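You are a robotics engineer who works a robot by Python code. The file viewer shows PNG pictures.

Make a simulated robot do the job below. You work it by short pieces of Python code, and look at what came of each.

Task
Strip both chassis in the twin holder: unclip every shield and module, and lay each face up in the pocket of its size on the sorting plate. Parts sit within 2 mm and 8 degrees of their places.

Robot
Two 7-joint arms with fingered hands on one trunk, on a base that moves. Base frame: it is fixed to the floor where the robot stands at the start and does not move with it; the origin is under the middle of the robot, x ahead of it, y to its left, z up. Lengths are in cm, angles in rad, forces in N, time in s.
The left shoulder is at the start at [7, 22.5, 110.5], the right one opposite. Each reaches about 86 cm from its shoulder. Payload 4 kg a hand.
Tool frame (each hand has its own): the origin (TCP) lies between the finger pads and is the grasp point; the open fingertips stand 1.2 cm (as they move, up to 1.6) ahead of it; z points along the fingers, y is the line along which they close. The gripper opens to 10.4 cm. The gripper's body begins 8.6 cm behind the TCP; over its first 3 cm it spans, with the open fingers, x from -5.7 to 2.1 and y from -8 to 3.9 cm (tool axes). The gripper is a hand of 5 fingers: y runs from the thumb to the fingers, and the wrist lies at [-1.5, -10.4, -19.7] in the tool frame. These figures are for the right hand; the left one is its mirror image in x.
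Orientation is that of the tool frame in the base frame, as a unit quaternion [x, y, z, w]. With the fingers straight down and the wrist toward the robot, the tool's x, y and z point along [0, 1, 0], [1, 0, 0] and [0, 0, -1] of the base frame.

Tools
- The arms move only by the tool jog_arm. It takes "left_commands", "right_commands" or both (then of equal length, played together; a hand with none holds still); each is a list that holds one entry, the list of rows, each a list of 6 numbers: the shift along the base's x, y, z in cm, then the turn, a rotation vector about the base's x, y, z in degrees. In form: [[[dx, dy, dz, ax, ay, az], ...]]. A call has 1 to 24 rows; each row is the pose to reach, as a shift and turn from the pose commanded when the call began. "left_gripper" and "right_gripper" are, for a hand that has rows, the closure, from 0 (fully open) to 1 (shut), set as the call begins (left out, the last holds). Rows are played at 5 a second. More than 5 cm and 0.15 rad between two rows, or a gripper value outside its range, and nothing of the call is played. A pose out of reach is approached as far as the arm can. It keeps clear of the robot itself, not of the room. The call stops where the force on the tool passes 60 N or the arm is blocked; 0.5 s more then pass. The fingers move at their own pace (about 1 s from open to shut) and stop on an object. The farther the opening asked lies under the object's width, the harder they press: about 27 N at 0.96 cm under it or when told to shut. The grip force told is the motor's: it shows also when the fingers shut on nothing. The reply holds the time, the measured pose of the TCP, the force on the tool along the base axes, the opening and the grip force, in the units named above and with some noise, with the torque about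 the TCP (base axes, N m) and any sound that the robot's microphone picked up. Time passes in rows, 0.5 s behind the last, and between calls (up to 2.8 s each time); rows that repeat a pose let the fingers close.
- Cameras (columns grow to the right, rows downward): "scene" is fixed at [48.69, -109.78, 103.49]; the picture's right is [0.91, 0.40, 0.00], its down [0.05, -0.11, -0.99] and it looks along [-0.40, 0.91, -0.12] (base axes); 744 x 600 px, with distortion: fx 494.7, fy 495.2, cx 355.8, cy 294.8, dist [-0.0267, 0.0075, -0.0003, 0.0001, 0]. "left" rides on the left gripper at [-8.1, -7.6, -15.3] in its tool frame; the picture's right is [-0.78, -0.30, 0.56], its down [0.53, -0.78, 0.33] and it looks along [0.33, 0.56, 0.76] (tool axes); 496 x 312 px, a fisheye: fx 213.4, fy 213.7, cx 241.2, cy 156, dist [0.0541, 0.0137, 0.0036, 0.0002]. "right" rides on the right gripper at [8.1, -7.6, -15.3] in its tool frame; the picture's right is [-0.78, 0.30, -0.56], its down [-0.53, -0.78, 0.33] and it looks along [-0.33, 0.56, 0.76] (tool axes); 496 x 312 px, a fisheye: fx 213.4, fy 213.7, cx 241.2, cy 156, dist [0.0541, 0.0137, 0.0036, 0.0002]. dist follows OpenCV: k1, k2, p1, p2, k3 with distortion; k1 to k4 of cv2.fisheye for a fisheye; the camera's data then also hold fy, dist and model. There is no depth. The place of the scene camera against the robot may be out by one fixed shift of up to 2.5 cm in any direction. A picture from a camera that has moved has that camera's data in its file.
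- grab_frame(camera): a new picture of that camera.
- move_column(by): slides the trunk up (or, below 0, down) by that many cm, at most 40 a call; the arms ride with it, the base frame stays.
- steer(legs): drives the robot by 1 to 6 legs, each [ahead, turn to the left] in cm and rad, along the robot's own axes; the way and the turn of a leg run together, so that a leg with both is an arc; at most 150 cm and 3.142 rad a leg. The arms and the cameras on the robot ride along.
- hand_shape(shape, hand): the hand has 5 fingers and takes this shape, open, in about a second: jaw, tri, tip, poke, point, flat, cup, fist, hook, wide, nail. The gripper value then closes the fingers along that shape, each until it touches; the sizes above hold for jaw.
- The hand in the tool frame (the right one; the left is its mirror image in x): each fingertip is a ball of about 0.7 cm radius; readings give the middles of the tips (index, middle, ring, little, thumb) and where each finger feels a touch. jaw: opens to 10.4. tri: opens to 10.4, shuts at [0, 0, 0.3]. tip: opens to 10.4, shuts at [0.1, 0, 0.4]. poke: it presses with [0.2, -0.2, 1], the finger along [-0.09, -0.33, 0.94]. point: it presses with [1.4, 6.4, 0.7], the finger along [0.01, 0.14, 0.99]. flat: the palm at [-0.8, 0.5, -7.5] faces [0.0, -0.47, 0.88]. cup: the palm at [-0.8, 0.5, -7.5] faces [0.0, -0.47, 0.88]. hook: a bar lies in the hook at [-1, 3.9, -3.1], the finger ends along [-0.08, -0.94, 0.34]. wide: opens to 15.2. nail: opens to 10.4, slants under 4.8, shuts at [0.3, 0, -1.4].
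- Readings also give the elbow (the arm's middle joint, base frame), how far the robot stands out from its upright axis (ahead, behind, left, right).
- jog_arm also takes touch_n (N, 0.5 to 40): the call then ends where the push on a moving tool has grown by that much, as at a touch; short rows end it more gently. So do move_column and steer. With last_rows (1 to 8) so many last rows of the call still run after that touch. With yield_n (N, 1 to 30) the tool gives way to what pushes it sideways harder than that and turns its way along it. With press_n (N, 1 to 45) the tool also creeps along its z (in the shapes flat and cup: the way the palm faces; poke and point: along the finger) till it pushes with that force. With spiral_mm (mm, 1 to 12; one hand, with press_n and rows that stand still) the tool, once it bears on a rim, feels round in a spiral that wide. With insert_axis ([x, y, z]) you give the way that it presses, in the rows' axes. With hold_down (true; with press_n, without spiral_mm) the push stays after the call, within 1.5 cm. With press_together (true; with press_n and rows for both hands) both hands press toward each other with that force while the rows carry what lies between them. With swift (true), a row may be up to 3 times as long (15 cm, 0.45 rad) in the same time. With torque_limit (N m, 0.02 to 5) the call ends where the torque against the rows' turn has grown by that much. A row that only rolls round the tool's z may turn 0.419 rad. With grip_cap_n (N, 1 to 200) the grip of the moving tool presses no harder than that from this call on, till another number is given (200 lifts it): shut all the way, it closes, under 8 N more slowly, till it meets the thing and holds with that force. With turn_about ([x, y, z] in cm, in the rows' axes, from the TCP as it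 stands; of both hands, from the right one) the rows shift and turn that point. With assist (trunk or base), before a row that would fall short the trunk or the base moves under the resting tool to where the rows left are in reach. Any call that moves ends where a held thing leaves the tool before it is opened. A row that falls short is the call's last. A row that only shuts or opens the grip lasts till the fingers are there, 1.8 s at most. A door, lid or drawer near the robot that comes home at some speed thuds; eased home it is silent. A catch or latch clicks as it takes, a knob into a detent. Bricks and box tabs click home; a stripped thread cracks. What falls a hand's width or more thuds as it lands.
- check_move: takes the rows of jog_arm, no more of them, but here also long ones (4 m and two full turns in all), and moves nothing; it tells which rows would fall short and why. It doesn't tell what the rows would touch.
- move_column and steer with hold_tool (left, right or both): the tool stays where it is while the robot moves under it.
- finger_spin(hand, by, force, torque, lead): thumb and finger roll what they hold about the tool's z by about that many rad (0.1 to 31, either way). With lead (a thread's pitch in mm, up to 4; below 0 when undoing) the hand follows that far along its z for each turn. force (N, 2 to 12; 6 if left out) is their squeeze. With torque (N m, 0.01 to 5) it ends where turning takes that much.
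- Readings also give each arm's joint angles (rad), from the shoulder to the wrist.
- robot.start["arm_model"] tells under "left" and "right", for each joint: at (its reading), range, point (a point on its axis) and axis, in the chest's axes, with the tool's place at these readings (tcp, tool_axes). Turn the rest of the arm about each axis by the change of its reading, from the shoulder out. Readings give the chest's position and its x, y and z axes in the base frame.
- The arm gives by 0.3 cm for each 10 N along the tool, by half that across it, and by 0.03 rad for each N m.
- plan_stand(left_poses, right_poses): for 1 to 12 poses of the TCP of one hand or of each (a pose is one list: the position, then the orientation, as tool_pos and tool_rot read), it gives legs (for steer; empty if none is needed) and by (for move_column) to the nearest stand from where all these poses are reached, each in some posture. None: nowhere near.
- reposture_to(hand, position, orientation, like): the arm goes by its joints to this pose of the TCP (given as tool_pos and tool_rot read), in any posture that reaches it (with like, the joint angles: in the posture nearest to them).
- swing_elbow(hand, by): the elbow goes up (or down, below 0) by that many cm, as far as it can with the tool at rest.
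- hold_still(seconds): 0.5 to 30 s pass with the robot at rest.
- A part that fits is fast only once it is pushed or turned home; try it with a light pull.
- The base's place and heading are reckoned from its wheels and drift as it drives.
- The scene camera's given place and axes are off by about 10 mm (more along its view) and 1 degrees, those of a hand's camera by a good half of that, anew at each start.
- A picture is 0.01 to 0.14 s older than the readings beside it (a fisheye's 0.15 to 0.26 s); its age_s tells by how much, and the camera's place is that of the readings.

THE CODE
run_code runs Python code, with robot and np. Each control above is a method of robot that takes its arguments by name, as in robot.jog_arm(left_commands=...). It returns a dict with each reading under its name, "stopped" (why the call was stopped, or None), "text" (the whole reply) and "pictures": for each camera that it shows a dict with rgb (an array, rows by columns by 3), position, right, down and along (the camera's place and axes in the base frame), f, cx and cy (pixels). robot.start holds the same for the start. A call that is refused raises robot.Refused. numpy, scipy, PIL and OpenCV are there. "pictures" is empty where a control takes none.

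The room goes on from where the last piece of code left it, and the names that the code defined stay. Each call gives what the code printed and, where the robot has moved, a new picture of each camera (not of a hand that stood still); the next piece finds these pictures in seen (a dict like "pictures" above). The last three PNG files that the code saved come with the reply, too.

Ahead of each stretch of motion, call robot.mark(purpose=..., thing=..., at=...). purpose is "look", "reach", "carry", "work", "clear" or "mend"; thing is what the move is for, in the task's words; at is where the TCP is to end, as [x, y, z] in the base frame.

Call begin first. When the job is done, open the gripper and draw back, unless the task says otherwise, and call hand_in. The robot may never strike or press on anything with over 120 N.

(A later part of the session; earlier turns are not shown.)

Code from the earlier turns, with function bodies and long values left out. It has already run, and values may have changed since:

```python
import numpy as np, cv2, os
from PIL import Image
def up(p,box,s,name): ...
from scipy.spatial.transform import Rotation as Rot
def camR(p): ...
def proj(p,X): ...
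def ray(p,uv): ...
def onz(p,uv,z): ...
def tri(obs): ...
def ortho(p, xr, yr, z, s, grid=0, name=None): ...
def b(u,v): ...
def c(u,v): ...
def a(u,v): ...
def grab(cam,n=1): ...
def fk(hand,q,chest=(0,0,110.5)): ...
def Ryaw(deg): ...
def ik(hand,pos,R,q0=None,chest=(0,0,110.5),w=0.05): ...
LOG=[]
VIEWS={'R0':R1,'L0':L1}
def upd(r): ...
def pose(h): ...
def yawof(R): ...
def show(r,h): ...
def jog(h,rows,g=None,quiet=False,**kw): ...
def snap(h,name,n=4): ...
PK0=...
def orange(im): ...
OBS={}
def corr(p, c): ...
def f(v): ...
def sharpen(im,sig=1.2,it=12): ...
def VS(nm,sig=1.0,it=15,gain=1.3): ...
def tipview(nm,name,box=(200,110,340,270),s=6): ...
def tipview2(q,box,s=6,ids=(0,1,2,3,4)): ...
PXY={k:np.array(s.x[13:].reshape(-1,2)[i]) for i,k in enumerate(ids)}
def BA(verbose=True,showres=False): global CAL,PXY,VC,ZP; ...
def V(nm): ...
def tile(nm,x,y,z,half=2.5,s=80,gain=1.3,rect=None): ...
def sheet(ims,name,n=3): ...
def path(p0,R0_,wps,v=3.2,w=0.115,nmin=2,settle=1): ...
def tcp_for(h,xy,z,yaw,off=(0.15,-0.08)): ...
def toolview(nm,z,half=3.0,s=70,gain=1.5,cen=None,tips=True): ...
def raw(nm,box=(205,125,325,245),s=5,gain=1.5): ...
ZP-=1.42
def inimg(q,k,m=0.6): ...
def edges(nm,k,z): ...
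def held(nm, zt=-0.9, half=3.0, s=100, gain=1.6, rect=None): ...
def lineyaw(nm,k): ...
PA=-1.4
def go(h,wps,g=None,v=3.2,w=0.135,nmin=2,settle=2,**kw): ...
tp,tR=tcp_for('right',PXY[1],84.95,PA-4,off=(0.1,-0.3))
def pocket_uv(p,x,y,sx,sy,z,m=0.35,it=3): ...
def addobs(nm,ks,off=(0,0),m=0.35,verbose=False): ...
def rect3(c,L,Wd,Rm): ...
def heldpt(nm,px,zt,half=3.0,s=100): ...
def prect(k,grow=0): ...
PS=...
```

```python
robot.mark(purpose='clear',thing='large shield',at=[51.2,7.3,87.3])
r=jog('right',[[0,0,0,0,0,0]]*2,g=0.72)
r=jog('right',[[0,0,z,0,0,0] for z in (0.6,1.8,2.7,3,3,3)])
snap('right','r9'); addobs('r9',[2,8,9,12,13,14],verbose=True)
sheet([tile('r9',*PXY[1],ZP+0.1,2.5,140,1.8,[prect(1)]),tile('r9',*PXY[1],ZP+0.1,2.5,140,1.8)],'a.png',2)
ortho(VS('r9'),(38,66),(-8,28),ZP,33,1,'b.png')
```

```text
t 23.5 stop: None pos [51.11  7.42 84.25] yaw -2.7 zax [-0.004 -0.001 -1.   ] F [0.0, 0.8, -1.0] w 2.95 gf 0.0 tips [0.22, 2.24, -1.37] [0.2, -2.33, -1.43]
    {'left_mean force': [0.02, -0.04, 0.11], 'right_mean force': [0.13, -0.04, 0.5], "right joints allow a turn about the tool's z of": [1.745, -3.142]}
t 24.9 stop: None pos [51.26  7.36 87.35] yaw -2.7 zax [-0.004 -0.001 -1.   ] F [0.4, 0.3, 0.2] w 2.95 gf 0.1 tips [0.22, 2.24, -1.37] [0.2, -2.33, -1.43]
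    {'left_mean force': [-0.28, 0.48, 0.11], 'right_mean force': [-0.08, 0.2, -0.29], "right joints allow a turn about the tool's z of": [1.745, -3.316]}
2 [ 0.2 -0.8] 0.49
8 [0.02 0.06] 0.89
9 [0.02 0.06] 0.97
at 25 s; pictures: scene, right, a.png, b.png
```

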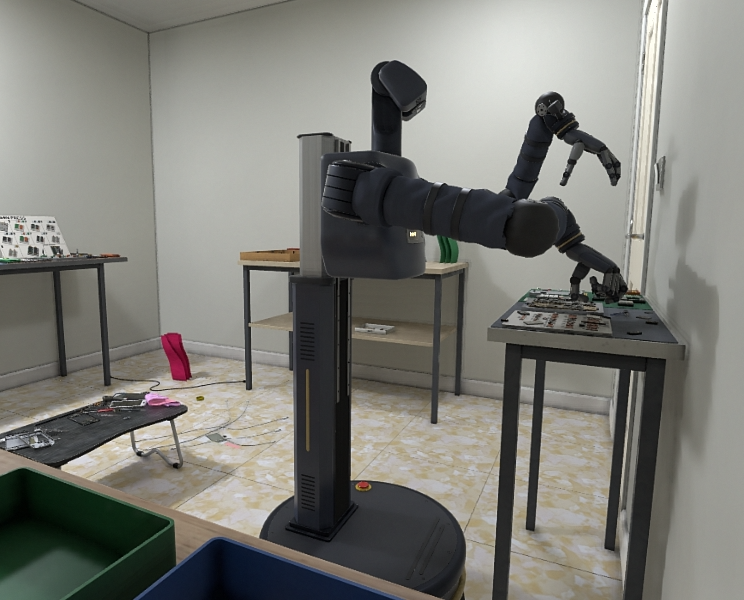

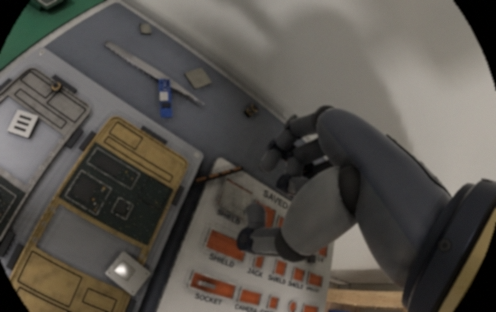

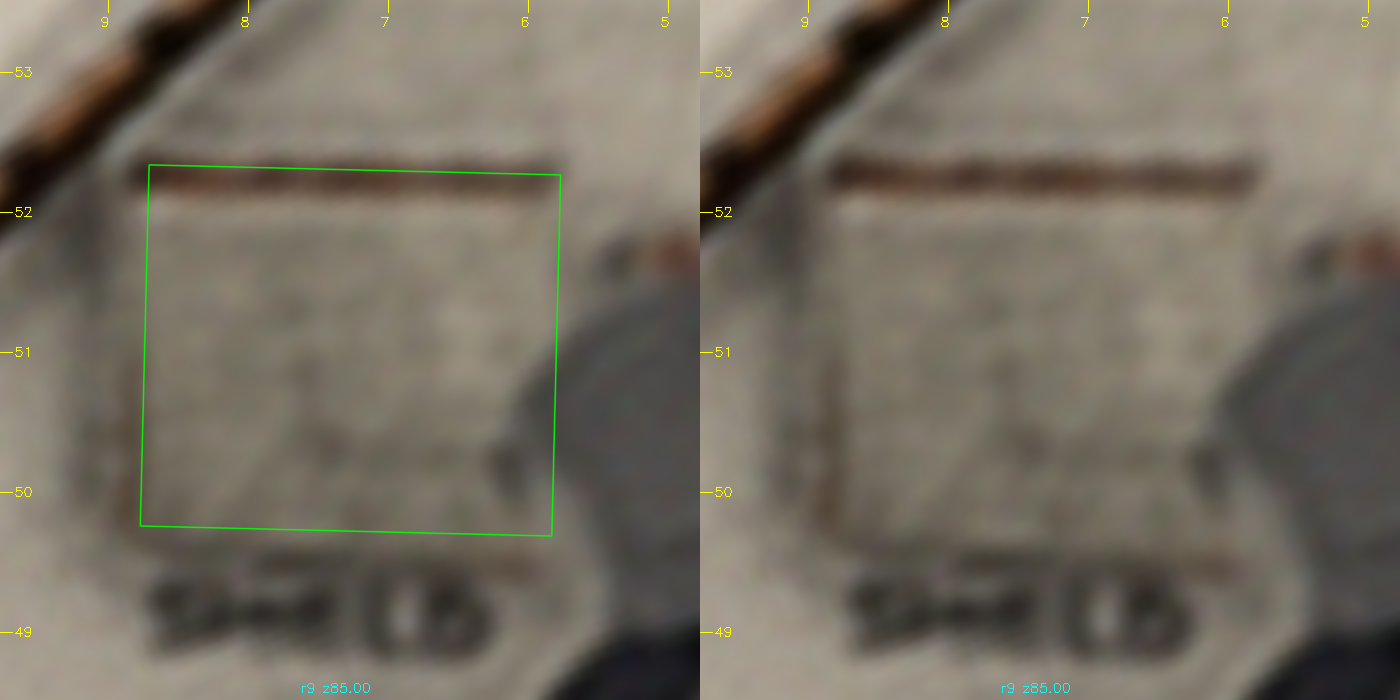

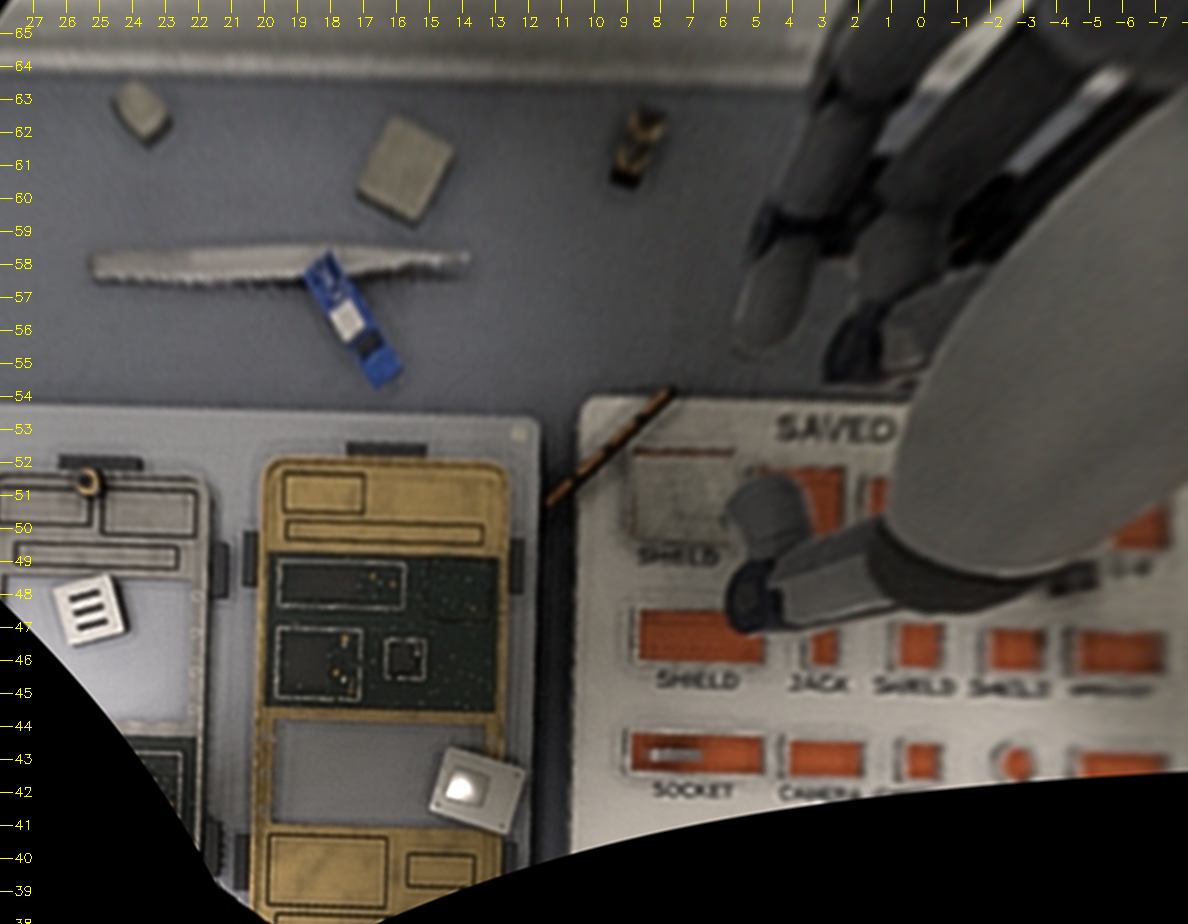

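```python
del OBS['r9'][2]; del OBS['r8'][7]; del OBS['r7'][7]
robot.mark(purpose='work',thing='large shield',at=[51.55,7.3,84.36])
r=go('right',[((50.9,7.3,84.38),Ryaw(-1.5))],v=1.2,settle=1)
p,R=pose('right'); dz=84.36-p[2]; dx=51.58-p[0]
r=jog('right',[[dx*f,0,dz,0,0,0] for f in(0.3,0.6,0.85,1,1,1)],touch_n=3)
snap('right','r10')
sheet([tile('r10',*PXY[1],ZP+0.1,2.5,140,1.8,[prect(1)]),tile('r10',*PXY[1],ZP+0.1,2.5,140,1.8)],'a.png',2)
```

```text
t 26.2 stop: None pos [50.81  7.3  84.17] yaw -1.9 zax [ 0.006 -0.    -1.   ] F [0.9, 0.3, 0.6] w 2.95 gf 0.1 tips [0.22, 2.24, -1.37] [0.2, -2.33, -1.43]
    {"right joints allow a turn about the tool's z of": [1.745, -3.316]}
t 27.6 stop: None pos [51.52  7.32 84.59] yaw -1.9 zax [ 0.006 -0.    -1.   ] F [0.4, -0.1, 0.5] w 2.95 gf 0.0 tips [0.22, 2.24, -1.37] [0.2, -2.33, -1.43]
    {'left_mean force': [-0.16, -0.37, -0.11], 'right_mean force': [-0.16, 0.29, 0.24], "right joints allow a turn about the tool's z of": [1.745, -3.142]}
at 28 s; pictures: scene, right, a.png
```

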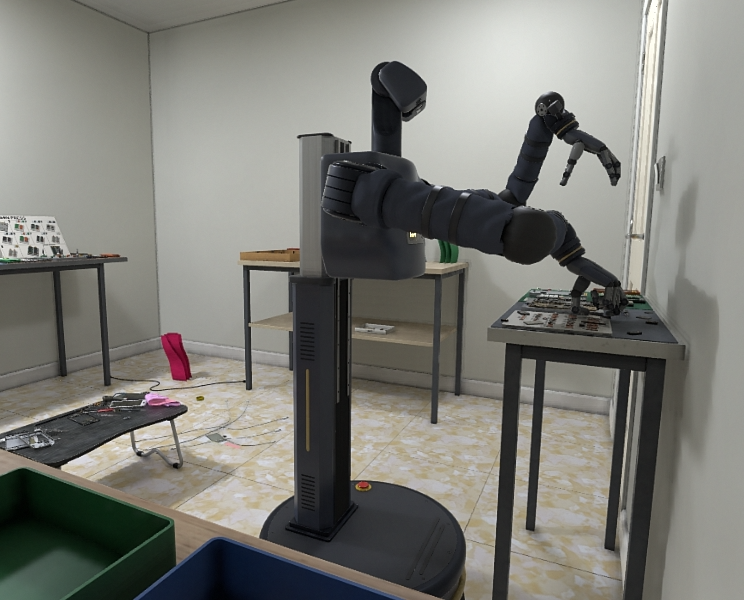

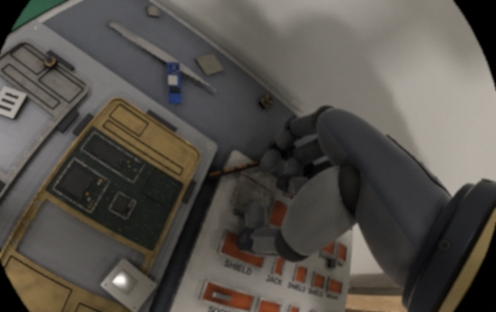

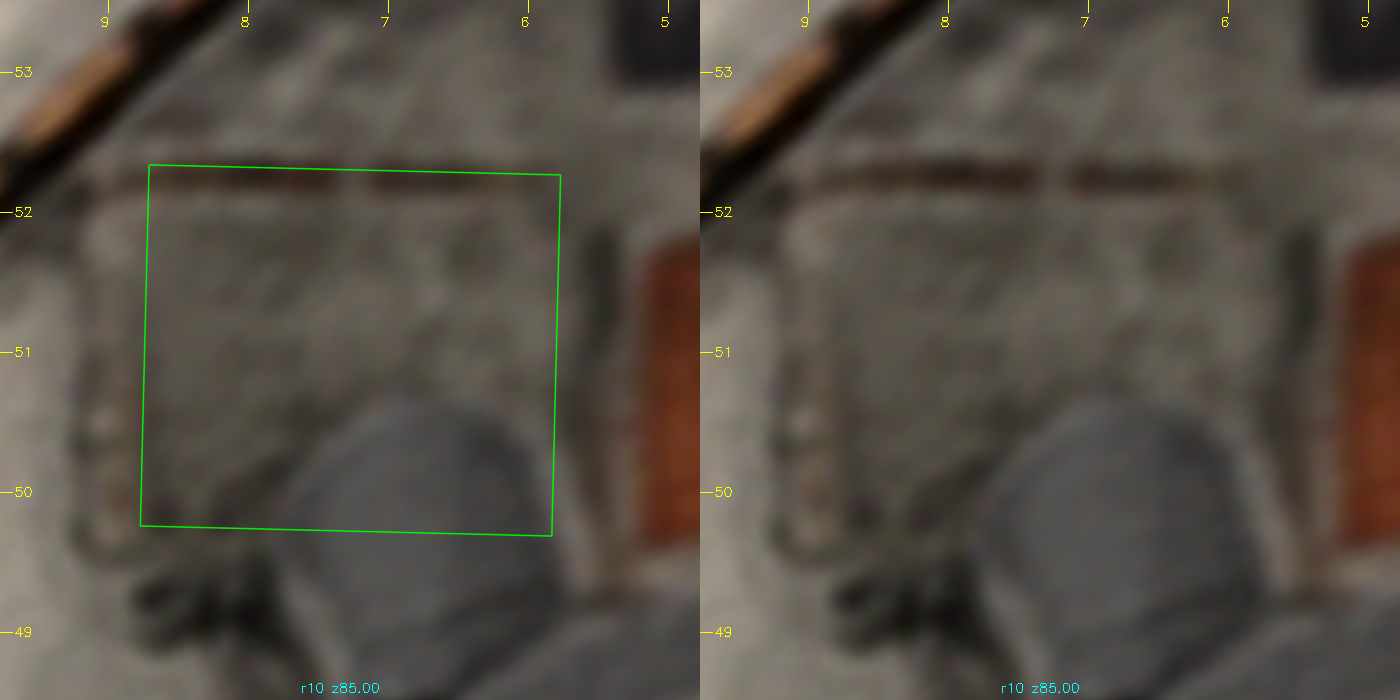

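```python
CLOG=[]
def jog(h,rows,g=None,quiet=False,**kw):
    a={h+'_commands':[[[float(x) for x in r] for r in rows]]}
    if g is not None: a[h+'_gripper']=float(g)
    r=upd(robot.jog_arm(**a,**kw)); CLOG.append((h,rows,g,kw,LOG[-1]))
    if not quiet: show(r,h)
    return r
def show(r,h):
    p,R=pose(h); t=r.get(h+'_touch'); ft=r[h+'_fingertips']
    print('t',r.get('time_s'),('STOP: %s'%r['stopped']) if r['stopped'] else '','pos',p,'yaw %.1f'%yawof(R),'zax',np.round(R[:2,2],3),'F',r.get(h+'_wrist_force'),'Fm',r.get(h+'_mean force'),'w',r.get(h+'_gripper_width'),'gf',r.get(h+'_gripper_force'),'tips',ft[0],ft[4])
    if t: print('   touch',t,'world',[(p+R@np.array(x)).round(2).tolist() for x in t if x is not None])
    ex={k:v for k,v in r.items() if k not in robot.start and 'mean force' not in k and 'joints allow' not in k and k!=h+'_touch'}
    if ex: print('   ',ex)
r=jog('right',[[.7,0,.05,0,0,0],[1.2,0,0,0,0,0]])
r=jog('right',[[x,0,0,0,0,0] for x in(0,0,0,0,.1,.2,.3,.4,.45,.45,.45)],press_n=2.5)
snap('right','r10')
sheet([tile('r10',*PXY[1],ZP+0.1,2.5,140,1.8,[prect(1)]),tile('r10',*PXY[1],ZP+0.1,2.5,140,1.8)],'a.png',2)
```

```text
t 28.3  pos [52.71  7.4  84.49] yaw -1.9 zax [0.004 0.001] F [0.4, 0.1, 0.6] Fm None w 2.95 gf 0.1 tips [0.22, 2.24, -1.37] [0.2, -2.33, -1.43]
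t 30.9  pos [53.19  7.36 84.26] yaw -1.9 zax [0.003 0.003] F [-0.9, 1.4, 2.7] Fm [-0.55, 0.43, 2.74] w 2.93 gf 0.0 tips [0.22, 2.24, -1.37] [0.18, -2.26, -1.49]
   touch [None, None, None, None, [-0.01, -2.24, -0.69]] world [[50.95, 7.42, 84.94]]
at 31 s; pictures: scene, right, a.png
```

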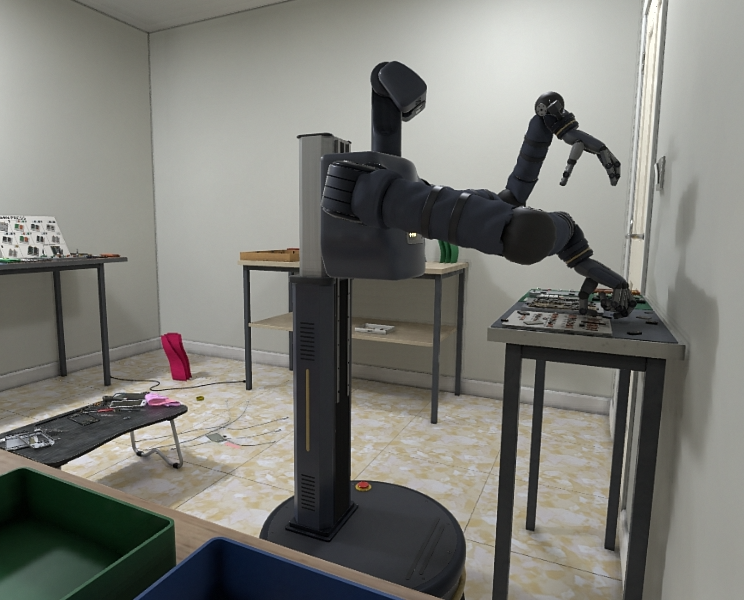

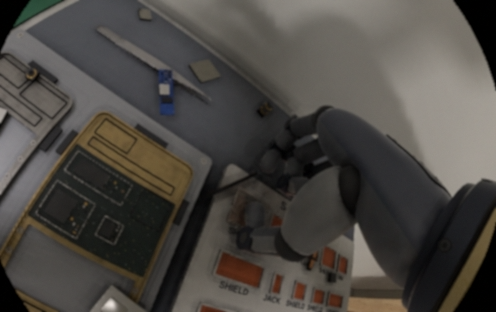

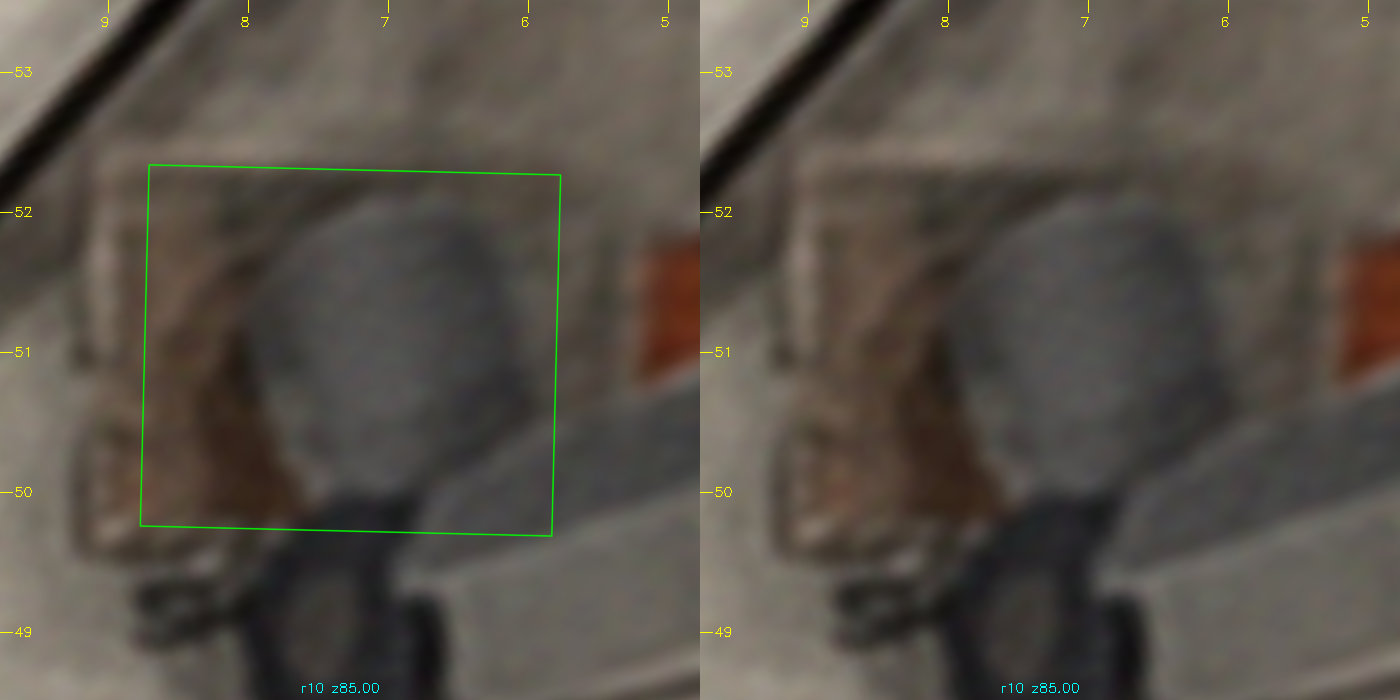

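```python
robot.mark(purpose='clear',thing='large shield',at=[52.5,7.8,87.3])
r=jog('right',[[-x,y,z,0,0,0] for x,y,z in ((0,0,0.7),(.3,.1,1.9),(.8,.3,2.8),(1,.4,3),(1,.4,3),(1,.4,3))],g=0.84)
snap('right','r11'); addobs('r11',[8,9,12,13,14],verbose=True)
sheet([tile('r11',*PXY[1],ZP+0.1,2.5,140,1.8,[prect(1)]),tile('r11',52.5,9.3,ZP+0.1,3.5,100,1.8),tile('r9',*PXY[1],ZP+0.1,2.5,140,1.8,[prect(1)]),tile('r9',52.5,9.3,ZP+0.1,3.5,100,1.8)],'a.png',2)
```

```text
t 32.2  pos [52.23  7.7  87.25] yaw -1.9 zax [ 0.006 -0.   ] F [0.2, 0.1, 0.5] Fm [-0.04, 0.48, -0.16] w 1.64 gf 0.1 tips [0.31, 1.51, -1.36] [0.31, -1.59, -1.56]
8 [-0.01  0.02] 0.91
9 [-0.02 -0.01] 0.97
at 32 s; pictures: scene, right, a.png
```

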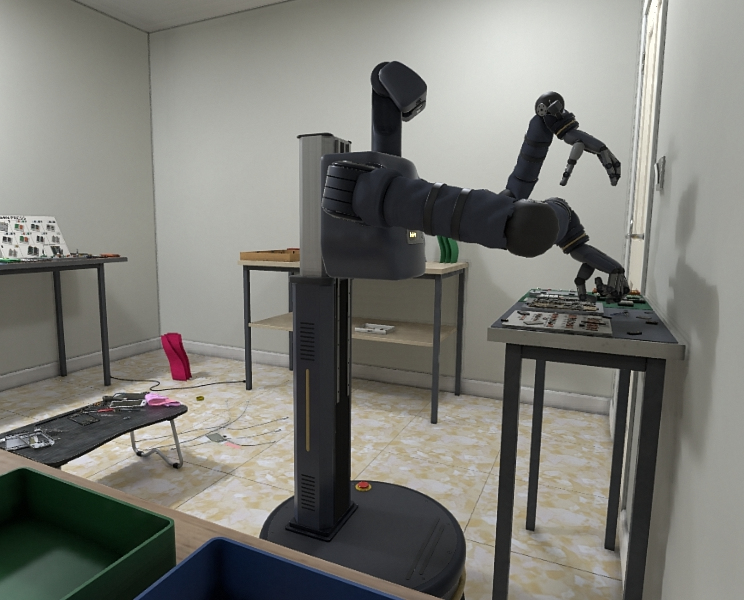

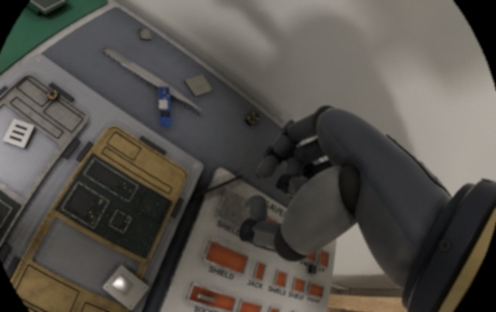

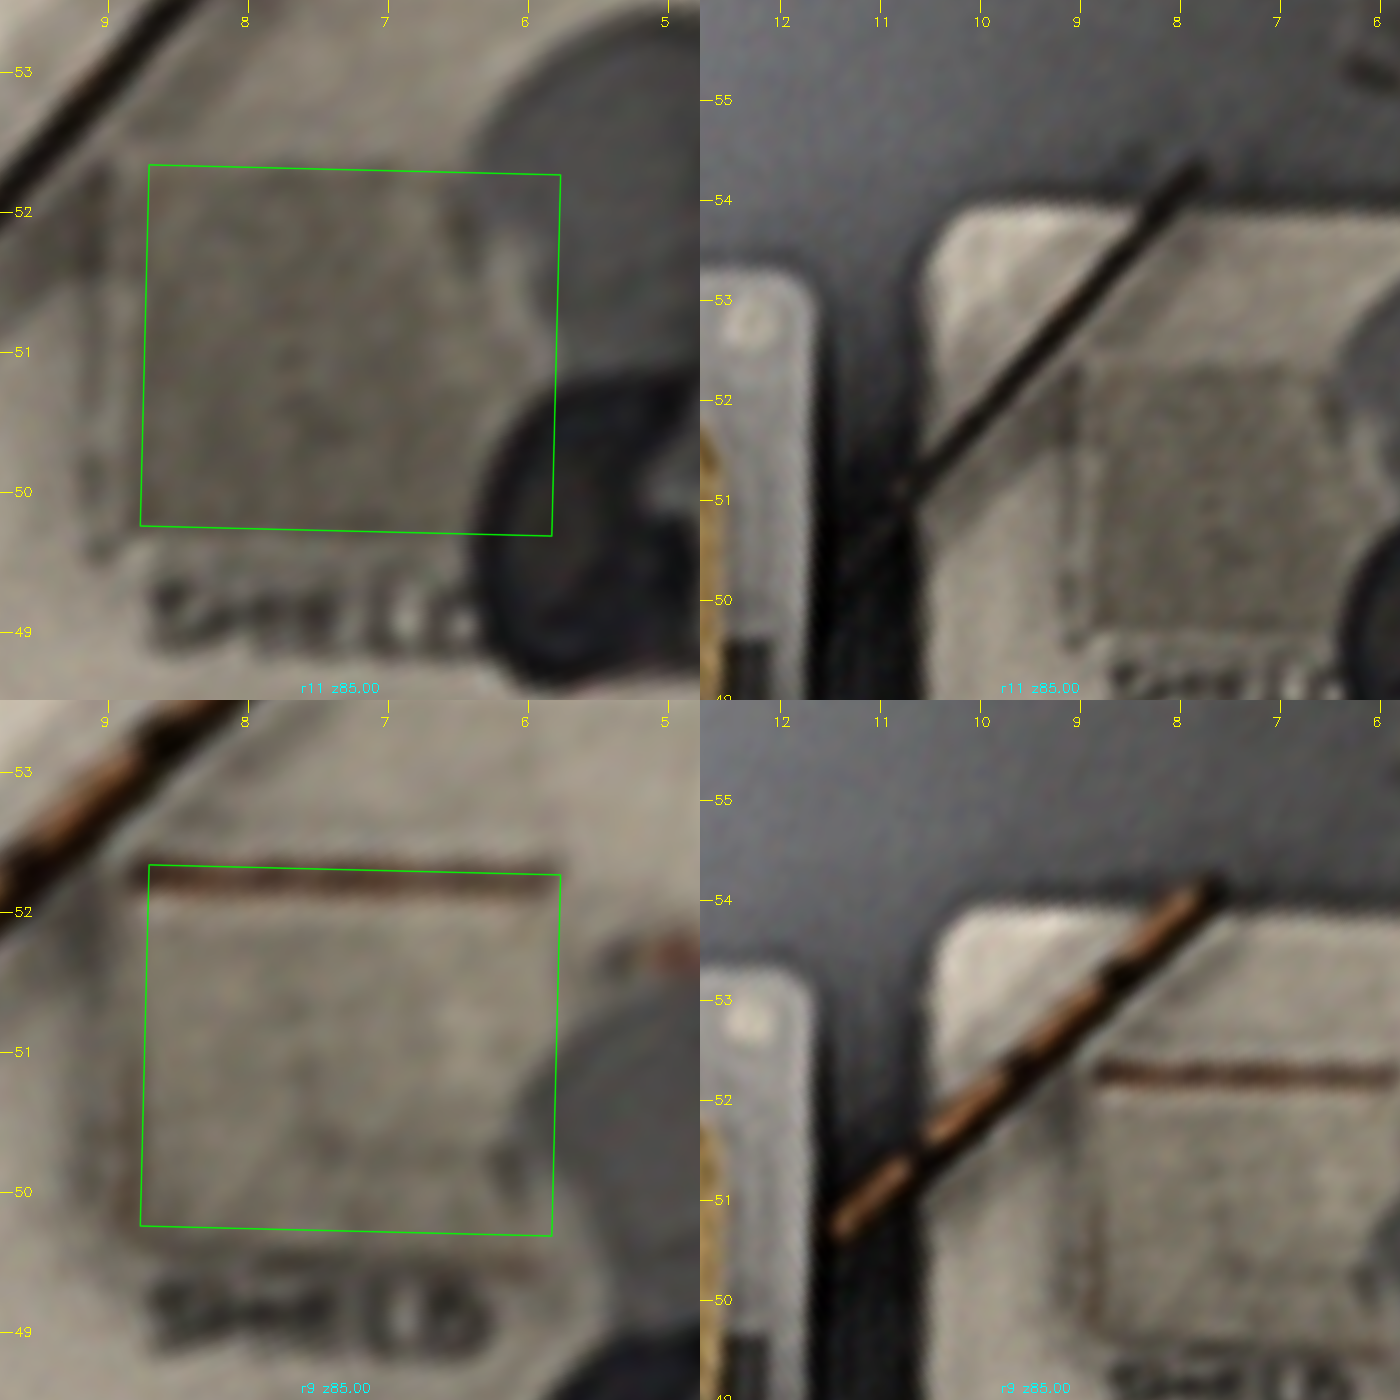

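```python
# track the commanded pose, so that settling errors do not add up
CMD={h:pose(h) for h in('left','right')}
CMD['right']=(pose('right')[0]-np.array([0,0,0.03]),Rot.from_rotvec([0,0.003,0]).as_matrix()@pose('right')[1])
ERR=[]
def jog(h,rows,g=None,quiet=False,**kw):
    a={h+'_commands':[[[float(x) for x in r] for r in rows]]}
    if g is not None: a[h+'_gripper']=float(g)
    r=upd(robot.jog_arm(**a,**kw)); CLOG.append((h,rows,g,kw,LOG[-1]))
    p,R=CMD[h]; l=np.array(rows[-1],float); p=p+l[:3]; R=Rot.from_rotvec(np.radians(l[3:])).as_matrix()@R
    mp,mR=pose(h)
    if r['stopped']: p,R=mp.copy(),mR
    elif 'press_n' in kw:
        z=R[:,2] if 'insert_axis' not in kw else np.array(kw['insert_axis'],float)
        F=np.array(r.get(h+'_mean force',r[h+'_wrist_force']))
        p=p+z*((mp-p)@z+(0.03*kw['press_n'] if r.get(h+'_touch') and -F@z>0.8 else 0))
    CMD[h]=(p,R); e=np.r_[mp-p,Rot.from_matrix(mR@R.T).as_rotvec()]; ERR.append((h,l,e,'press_n' in kw))
    if not quiet: show(r,h); print('   err',e[:3].round(2),e[3:].round(3))
    return r
def go(h,wps,g=None,v=3.2,w=0.135,nmin=2,settle=2,**kw):
    p,R=CMD[h]; return jog(h,path(p,R,wps,v,w,nmin,settle),g,**kw)
tp,tR=tcp_for('right',(52.1,9.85),85.5,46,off=(0.1,0))
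robot.mark(purpose='mend',thing='long aerial',at=[float(x) for x in tp])
r=go('right',[(tp+[0,-.3,.6],Ryaw(38)),(tp,tR,.6)])
snap('right','r12'); addobs('r12',[7,8,9,12,13,14,16,17,18],verbose=True)
sheet([tile('r12',52.5,9.3,ZP+0.1,3.5,100,1.8),cv2.resize(raw('r12'),(700,700))],'a.png',2)
```

```text
t 34.3  pos [52.12  9.75 85.52] yaw 46.2 zax [ 0.004 -0.001] F [0.5, 0.4, 0.3] Fm [0.11, 0.38, 0.0] w 1.64 gf 0.1 tips [0.31, 1.51, -1.36] [0.31, -1.59, -1.56]
   err [-0.05 -0.03  0.02] [-0.001 -0.004  0.004]
at 34 s; pictures: scene, right, a.png
```

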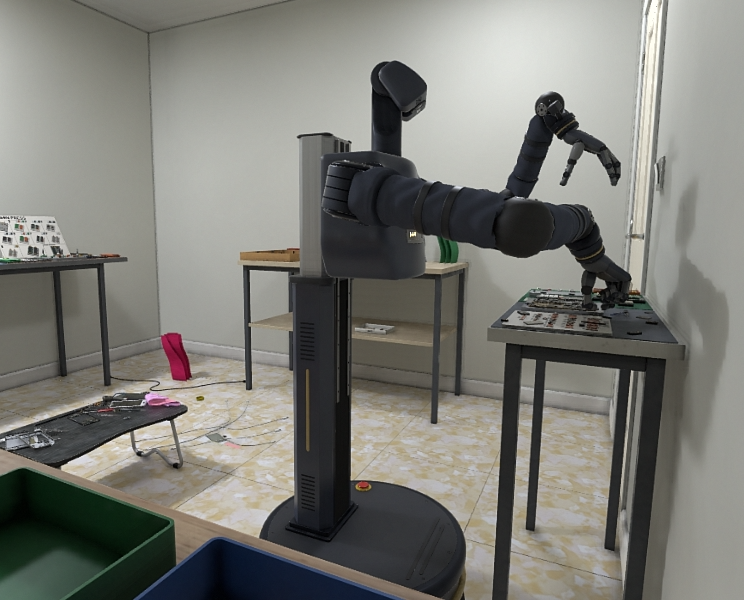

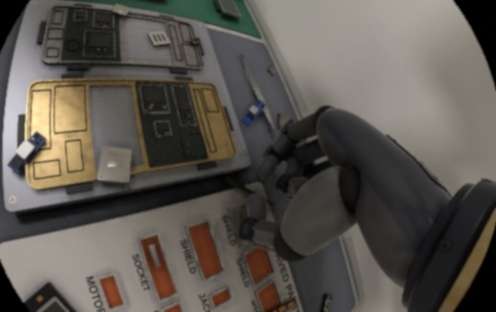

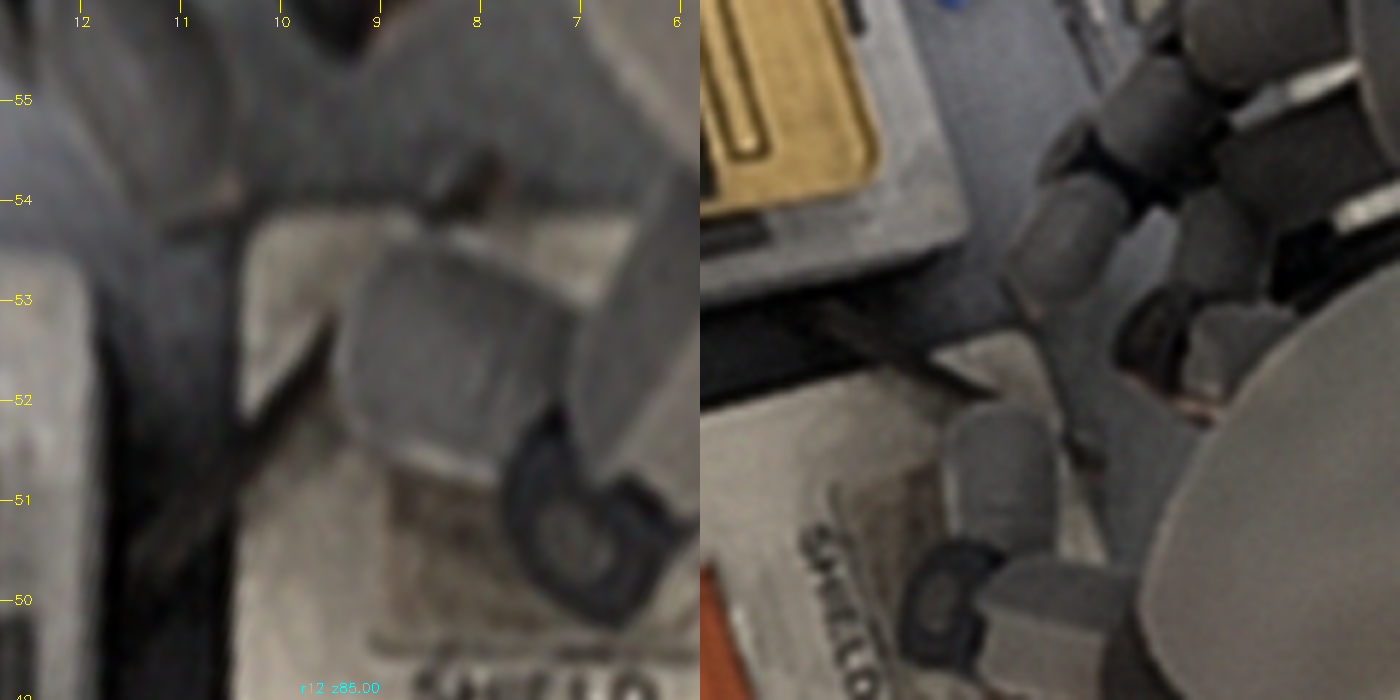

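```python
snap('right','r12',24)
def zoom(nm,X,half=22,s=14,gamma=0.6,it=12,gain=1.2):
    q=V(nm); uv=proj(q,np.array(X,float)); im=sharpen(q['rgb'],1.0,it).astype(np.float32)/255
    t=(np.arange(2*half*s)+.5)/s-half; U,W=np.meshgrid(uv[0]+t,uv[1]+t)
    im=cv2.remap(im,U.astype(np.float32),W.astype(np.float32),cv2.INTER_CUBIC)
    im=(np.clip(np.clip(im,0,1)**gamma*gain,0,1)*255).astype(np.uint8); cv2.putText(im,nm,(5,15),0,.5,(0,255,255),1); return im
sheet([zoom(n,(52.2,9.7,85),40,7) for n in('r12','r11','r10','r9')],'a.png',2)
ortho(VS('r12'),(33,66),(8,32),85.3,36,1,'b.png')
```

```text
at 34 s; pictures: a.png, b.png
```

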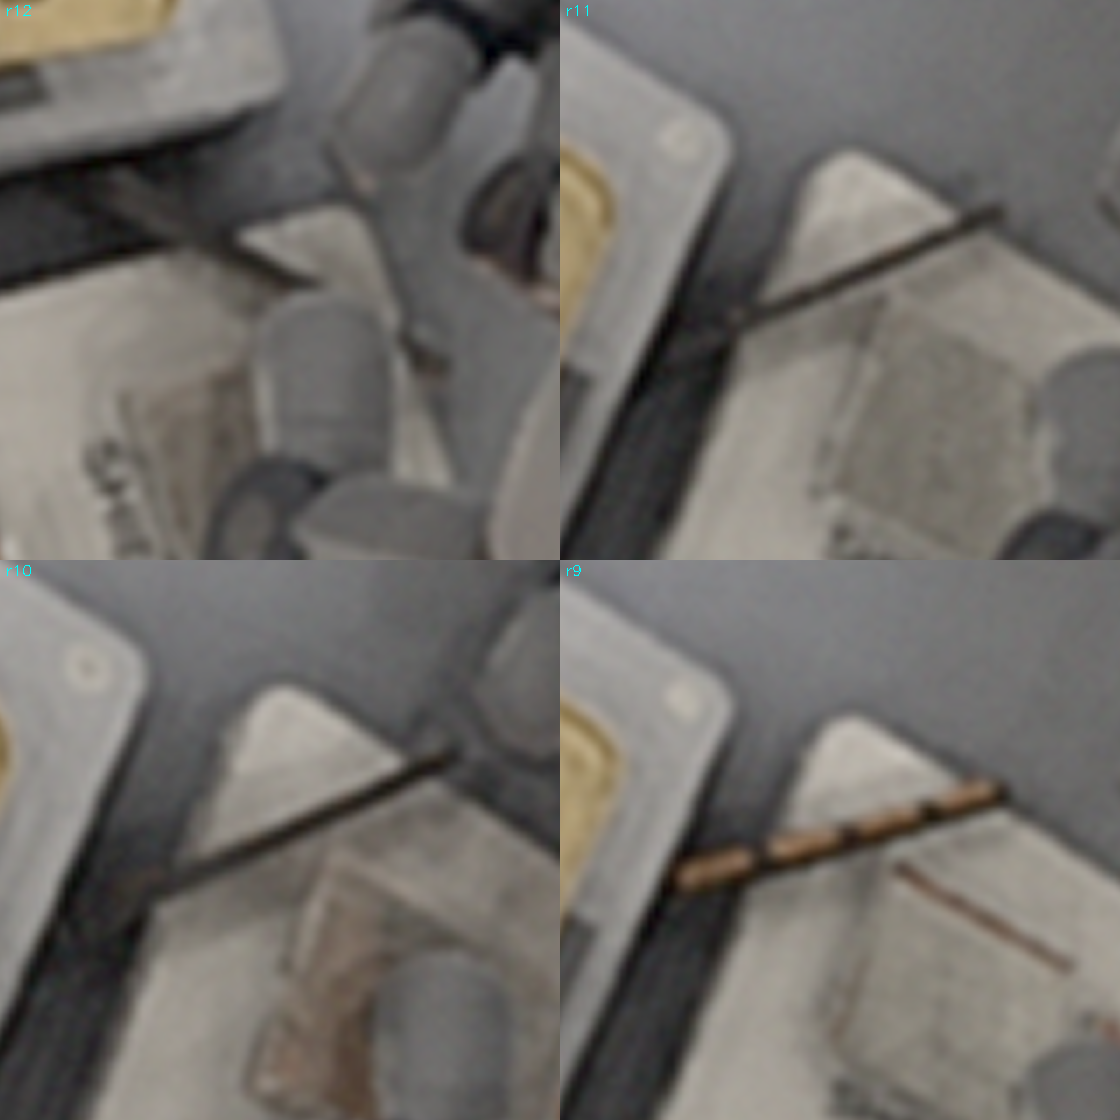

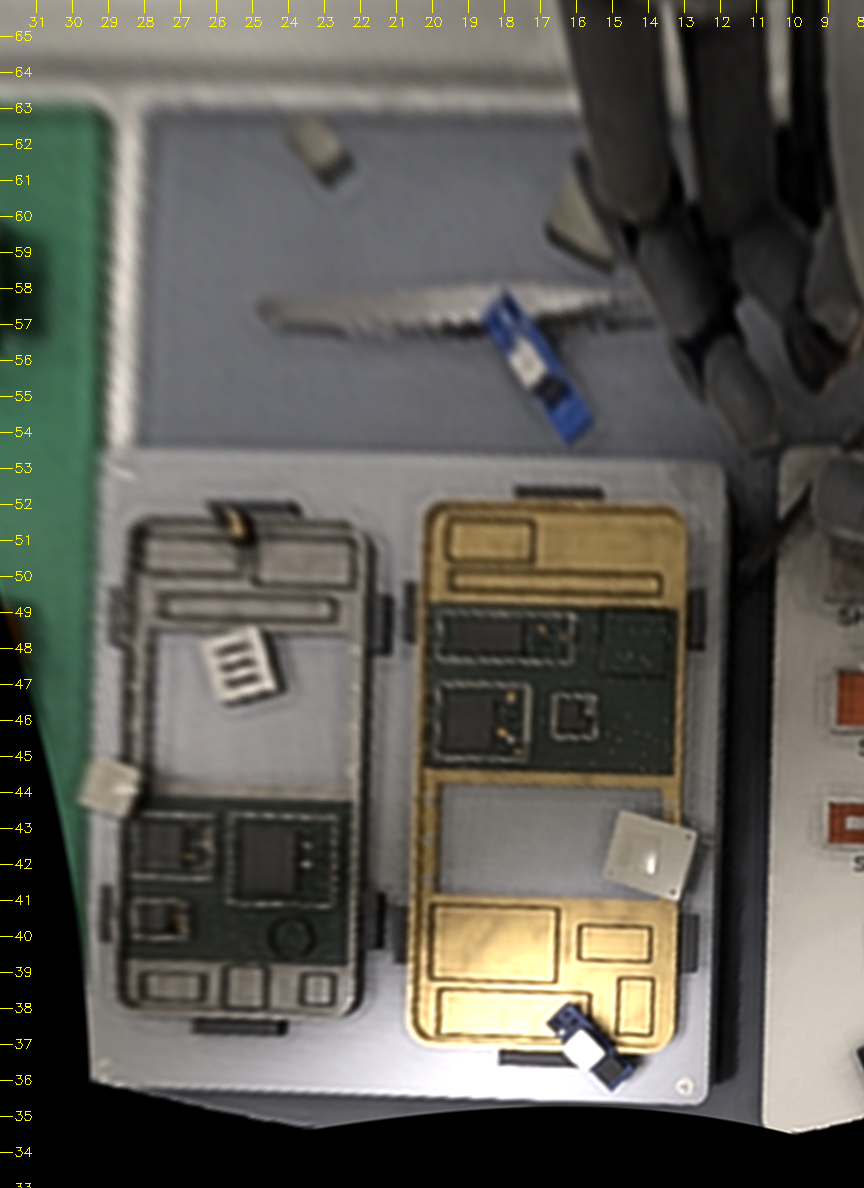

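```python
def strip(nm,A,B,z,w=0.9,s=110):
    q=V(nm); A=np.array(A);B=np.array(B); L=np.linalg.norm(B-A); u=(B-A)/L; n=np.array([u[1],-u[0]])*-1
    t=np.arange(-0.6,L+.6,1/s); k=np.arange(w,-w,-1/s)
    X=A+t[None,:,None]*u+k[:,None,None]*n; uv=proj(q,np.concatenate([X,np.full(X.shape[:2]+(1,),z)],-1)).astype(np.float32)
    im=cv2.remap(sharpen(q['rgb'],1.0,8).astype(np.float32),uv[...,0],uv[...,1],cv2.INTER_CUBIC)
    g=np.clip((np.clip(im,0,255)/255)**0.55*1.3*255,0,255).astype(np.uint8)
    c=(im[...,0]-im[...,2]); c=np.clip(128+c*6,0,255).astype(np.uint8)
    return np.hstack([g,np.dstack([c]*3)])
Image.fromarray(np.vstack([strip(n,(50.45,11.45),(54.3,7.75),85.0) for n in('r12','r11','r10','r9','r1')])).save('a.png')
```

```text
at 34 s; pictures: a.png
```

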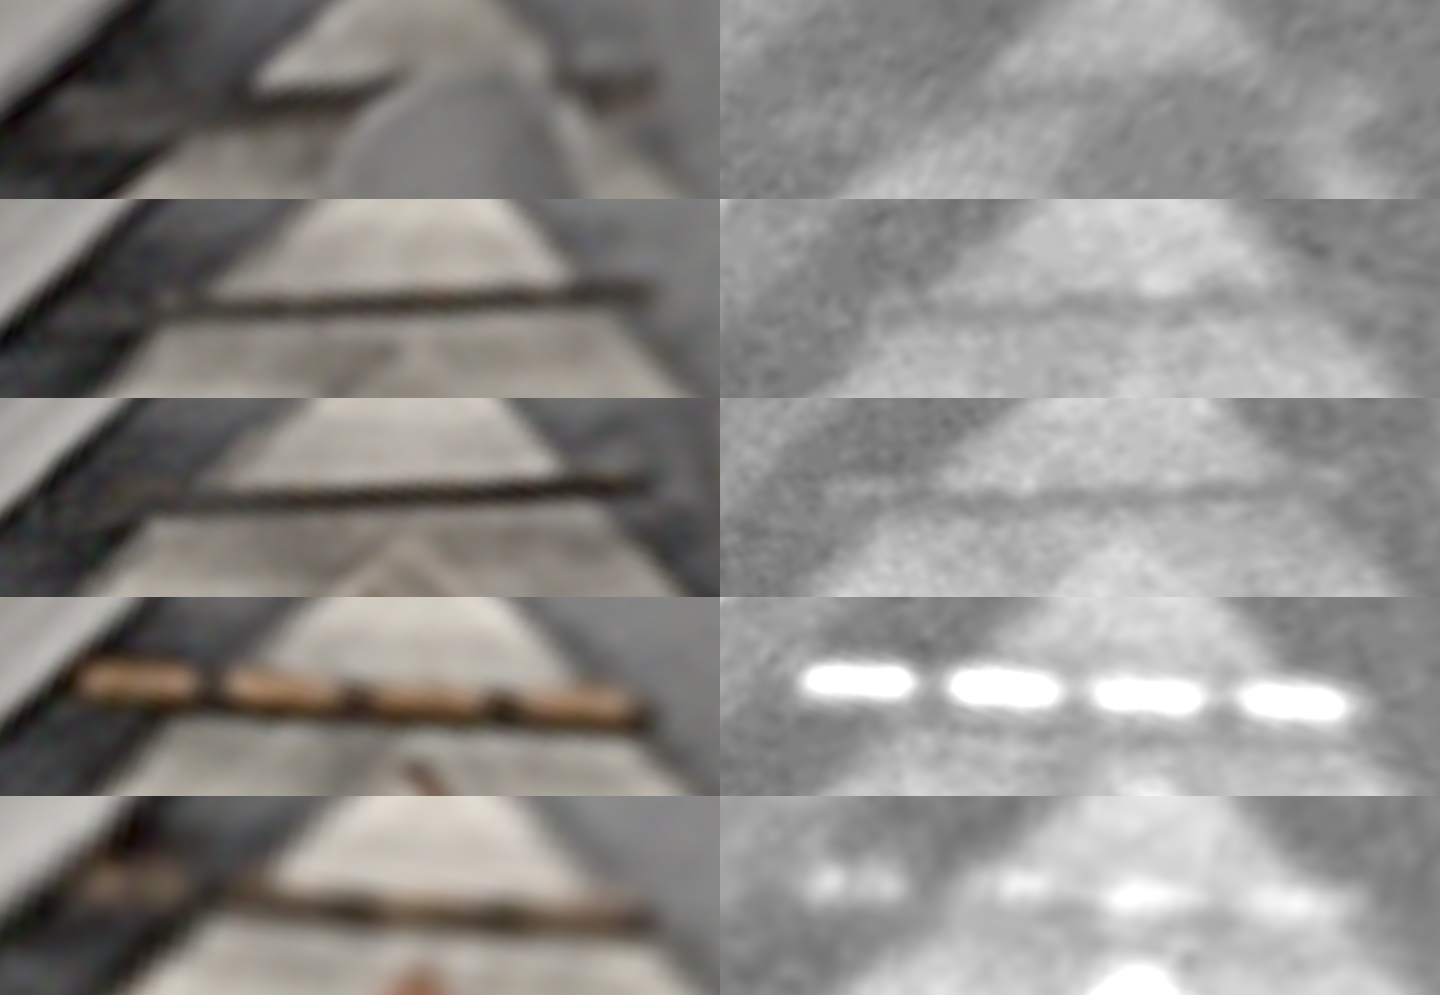

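```python
n_=np.array([.693,.721,0]); p0=np.array([52.17,9.78,84.3])
r=go('right',[(p0-0.45*n_,Ryaw(46))],v=0.7,settle=1)
dz=84.25-pose('right')[0][2]; dz=float(np.clip(dz,-.1,.1))*.6
r=jog('right',[list(-d*n_+[0,0,dz])+[0,0,0] for d in(.2,.45,.7,.85,.85)]+[list(-d*n_+[0,0,z])+[0,0,0] for d,z in((.6,.3),(0,.4),(0,.4),(0,.4))])
snap('right','r13',8)
sheet([tile('r13',52.5,9.3,ZP+0.1,3.5,100,1.8),cv2.resize(raw('r13'),(700,700))],'a.png',2)
```

```text
t 35.5  pos [51.74  9.43 84.21] yaw 46.1 zax [ 0.003 -0.003] F [-0.4, -0.4, 0.0] Fm None w 1.64 gf 0.0 tips [0.31, 1.51, -1.36] [0.31, -1.59, -1.56]
   touch [None, None, None, None, [0.25, -1.59, -0.66]] world [[50.45, 8.46, 84.87]]
   err [-0.12 -0.03 -0.09] [-0.003 -0.003  0.001]
t 37.4  pos [51.75  9.33 84.6 ] yaw 46.1 zax [ 0.003 -0.003] F [-0.8, 0.0, -1.0] Fm [-0.06, 0.35, 0.48] w 1.65 gf 0.0 tips [0.31, 1.51, -1.36] [0.19, -1.62, -1.51]
   err [-0.11 -0.13 -0.1 ] [-0.003 -0.003  0.001]
at 37 s; pictures: scene, right, a.png
```

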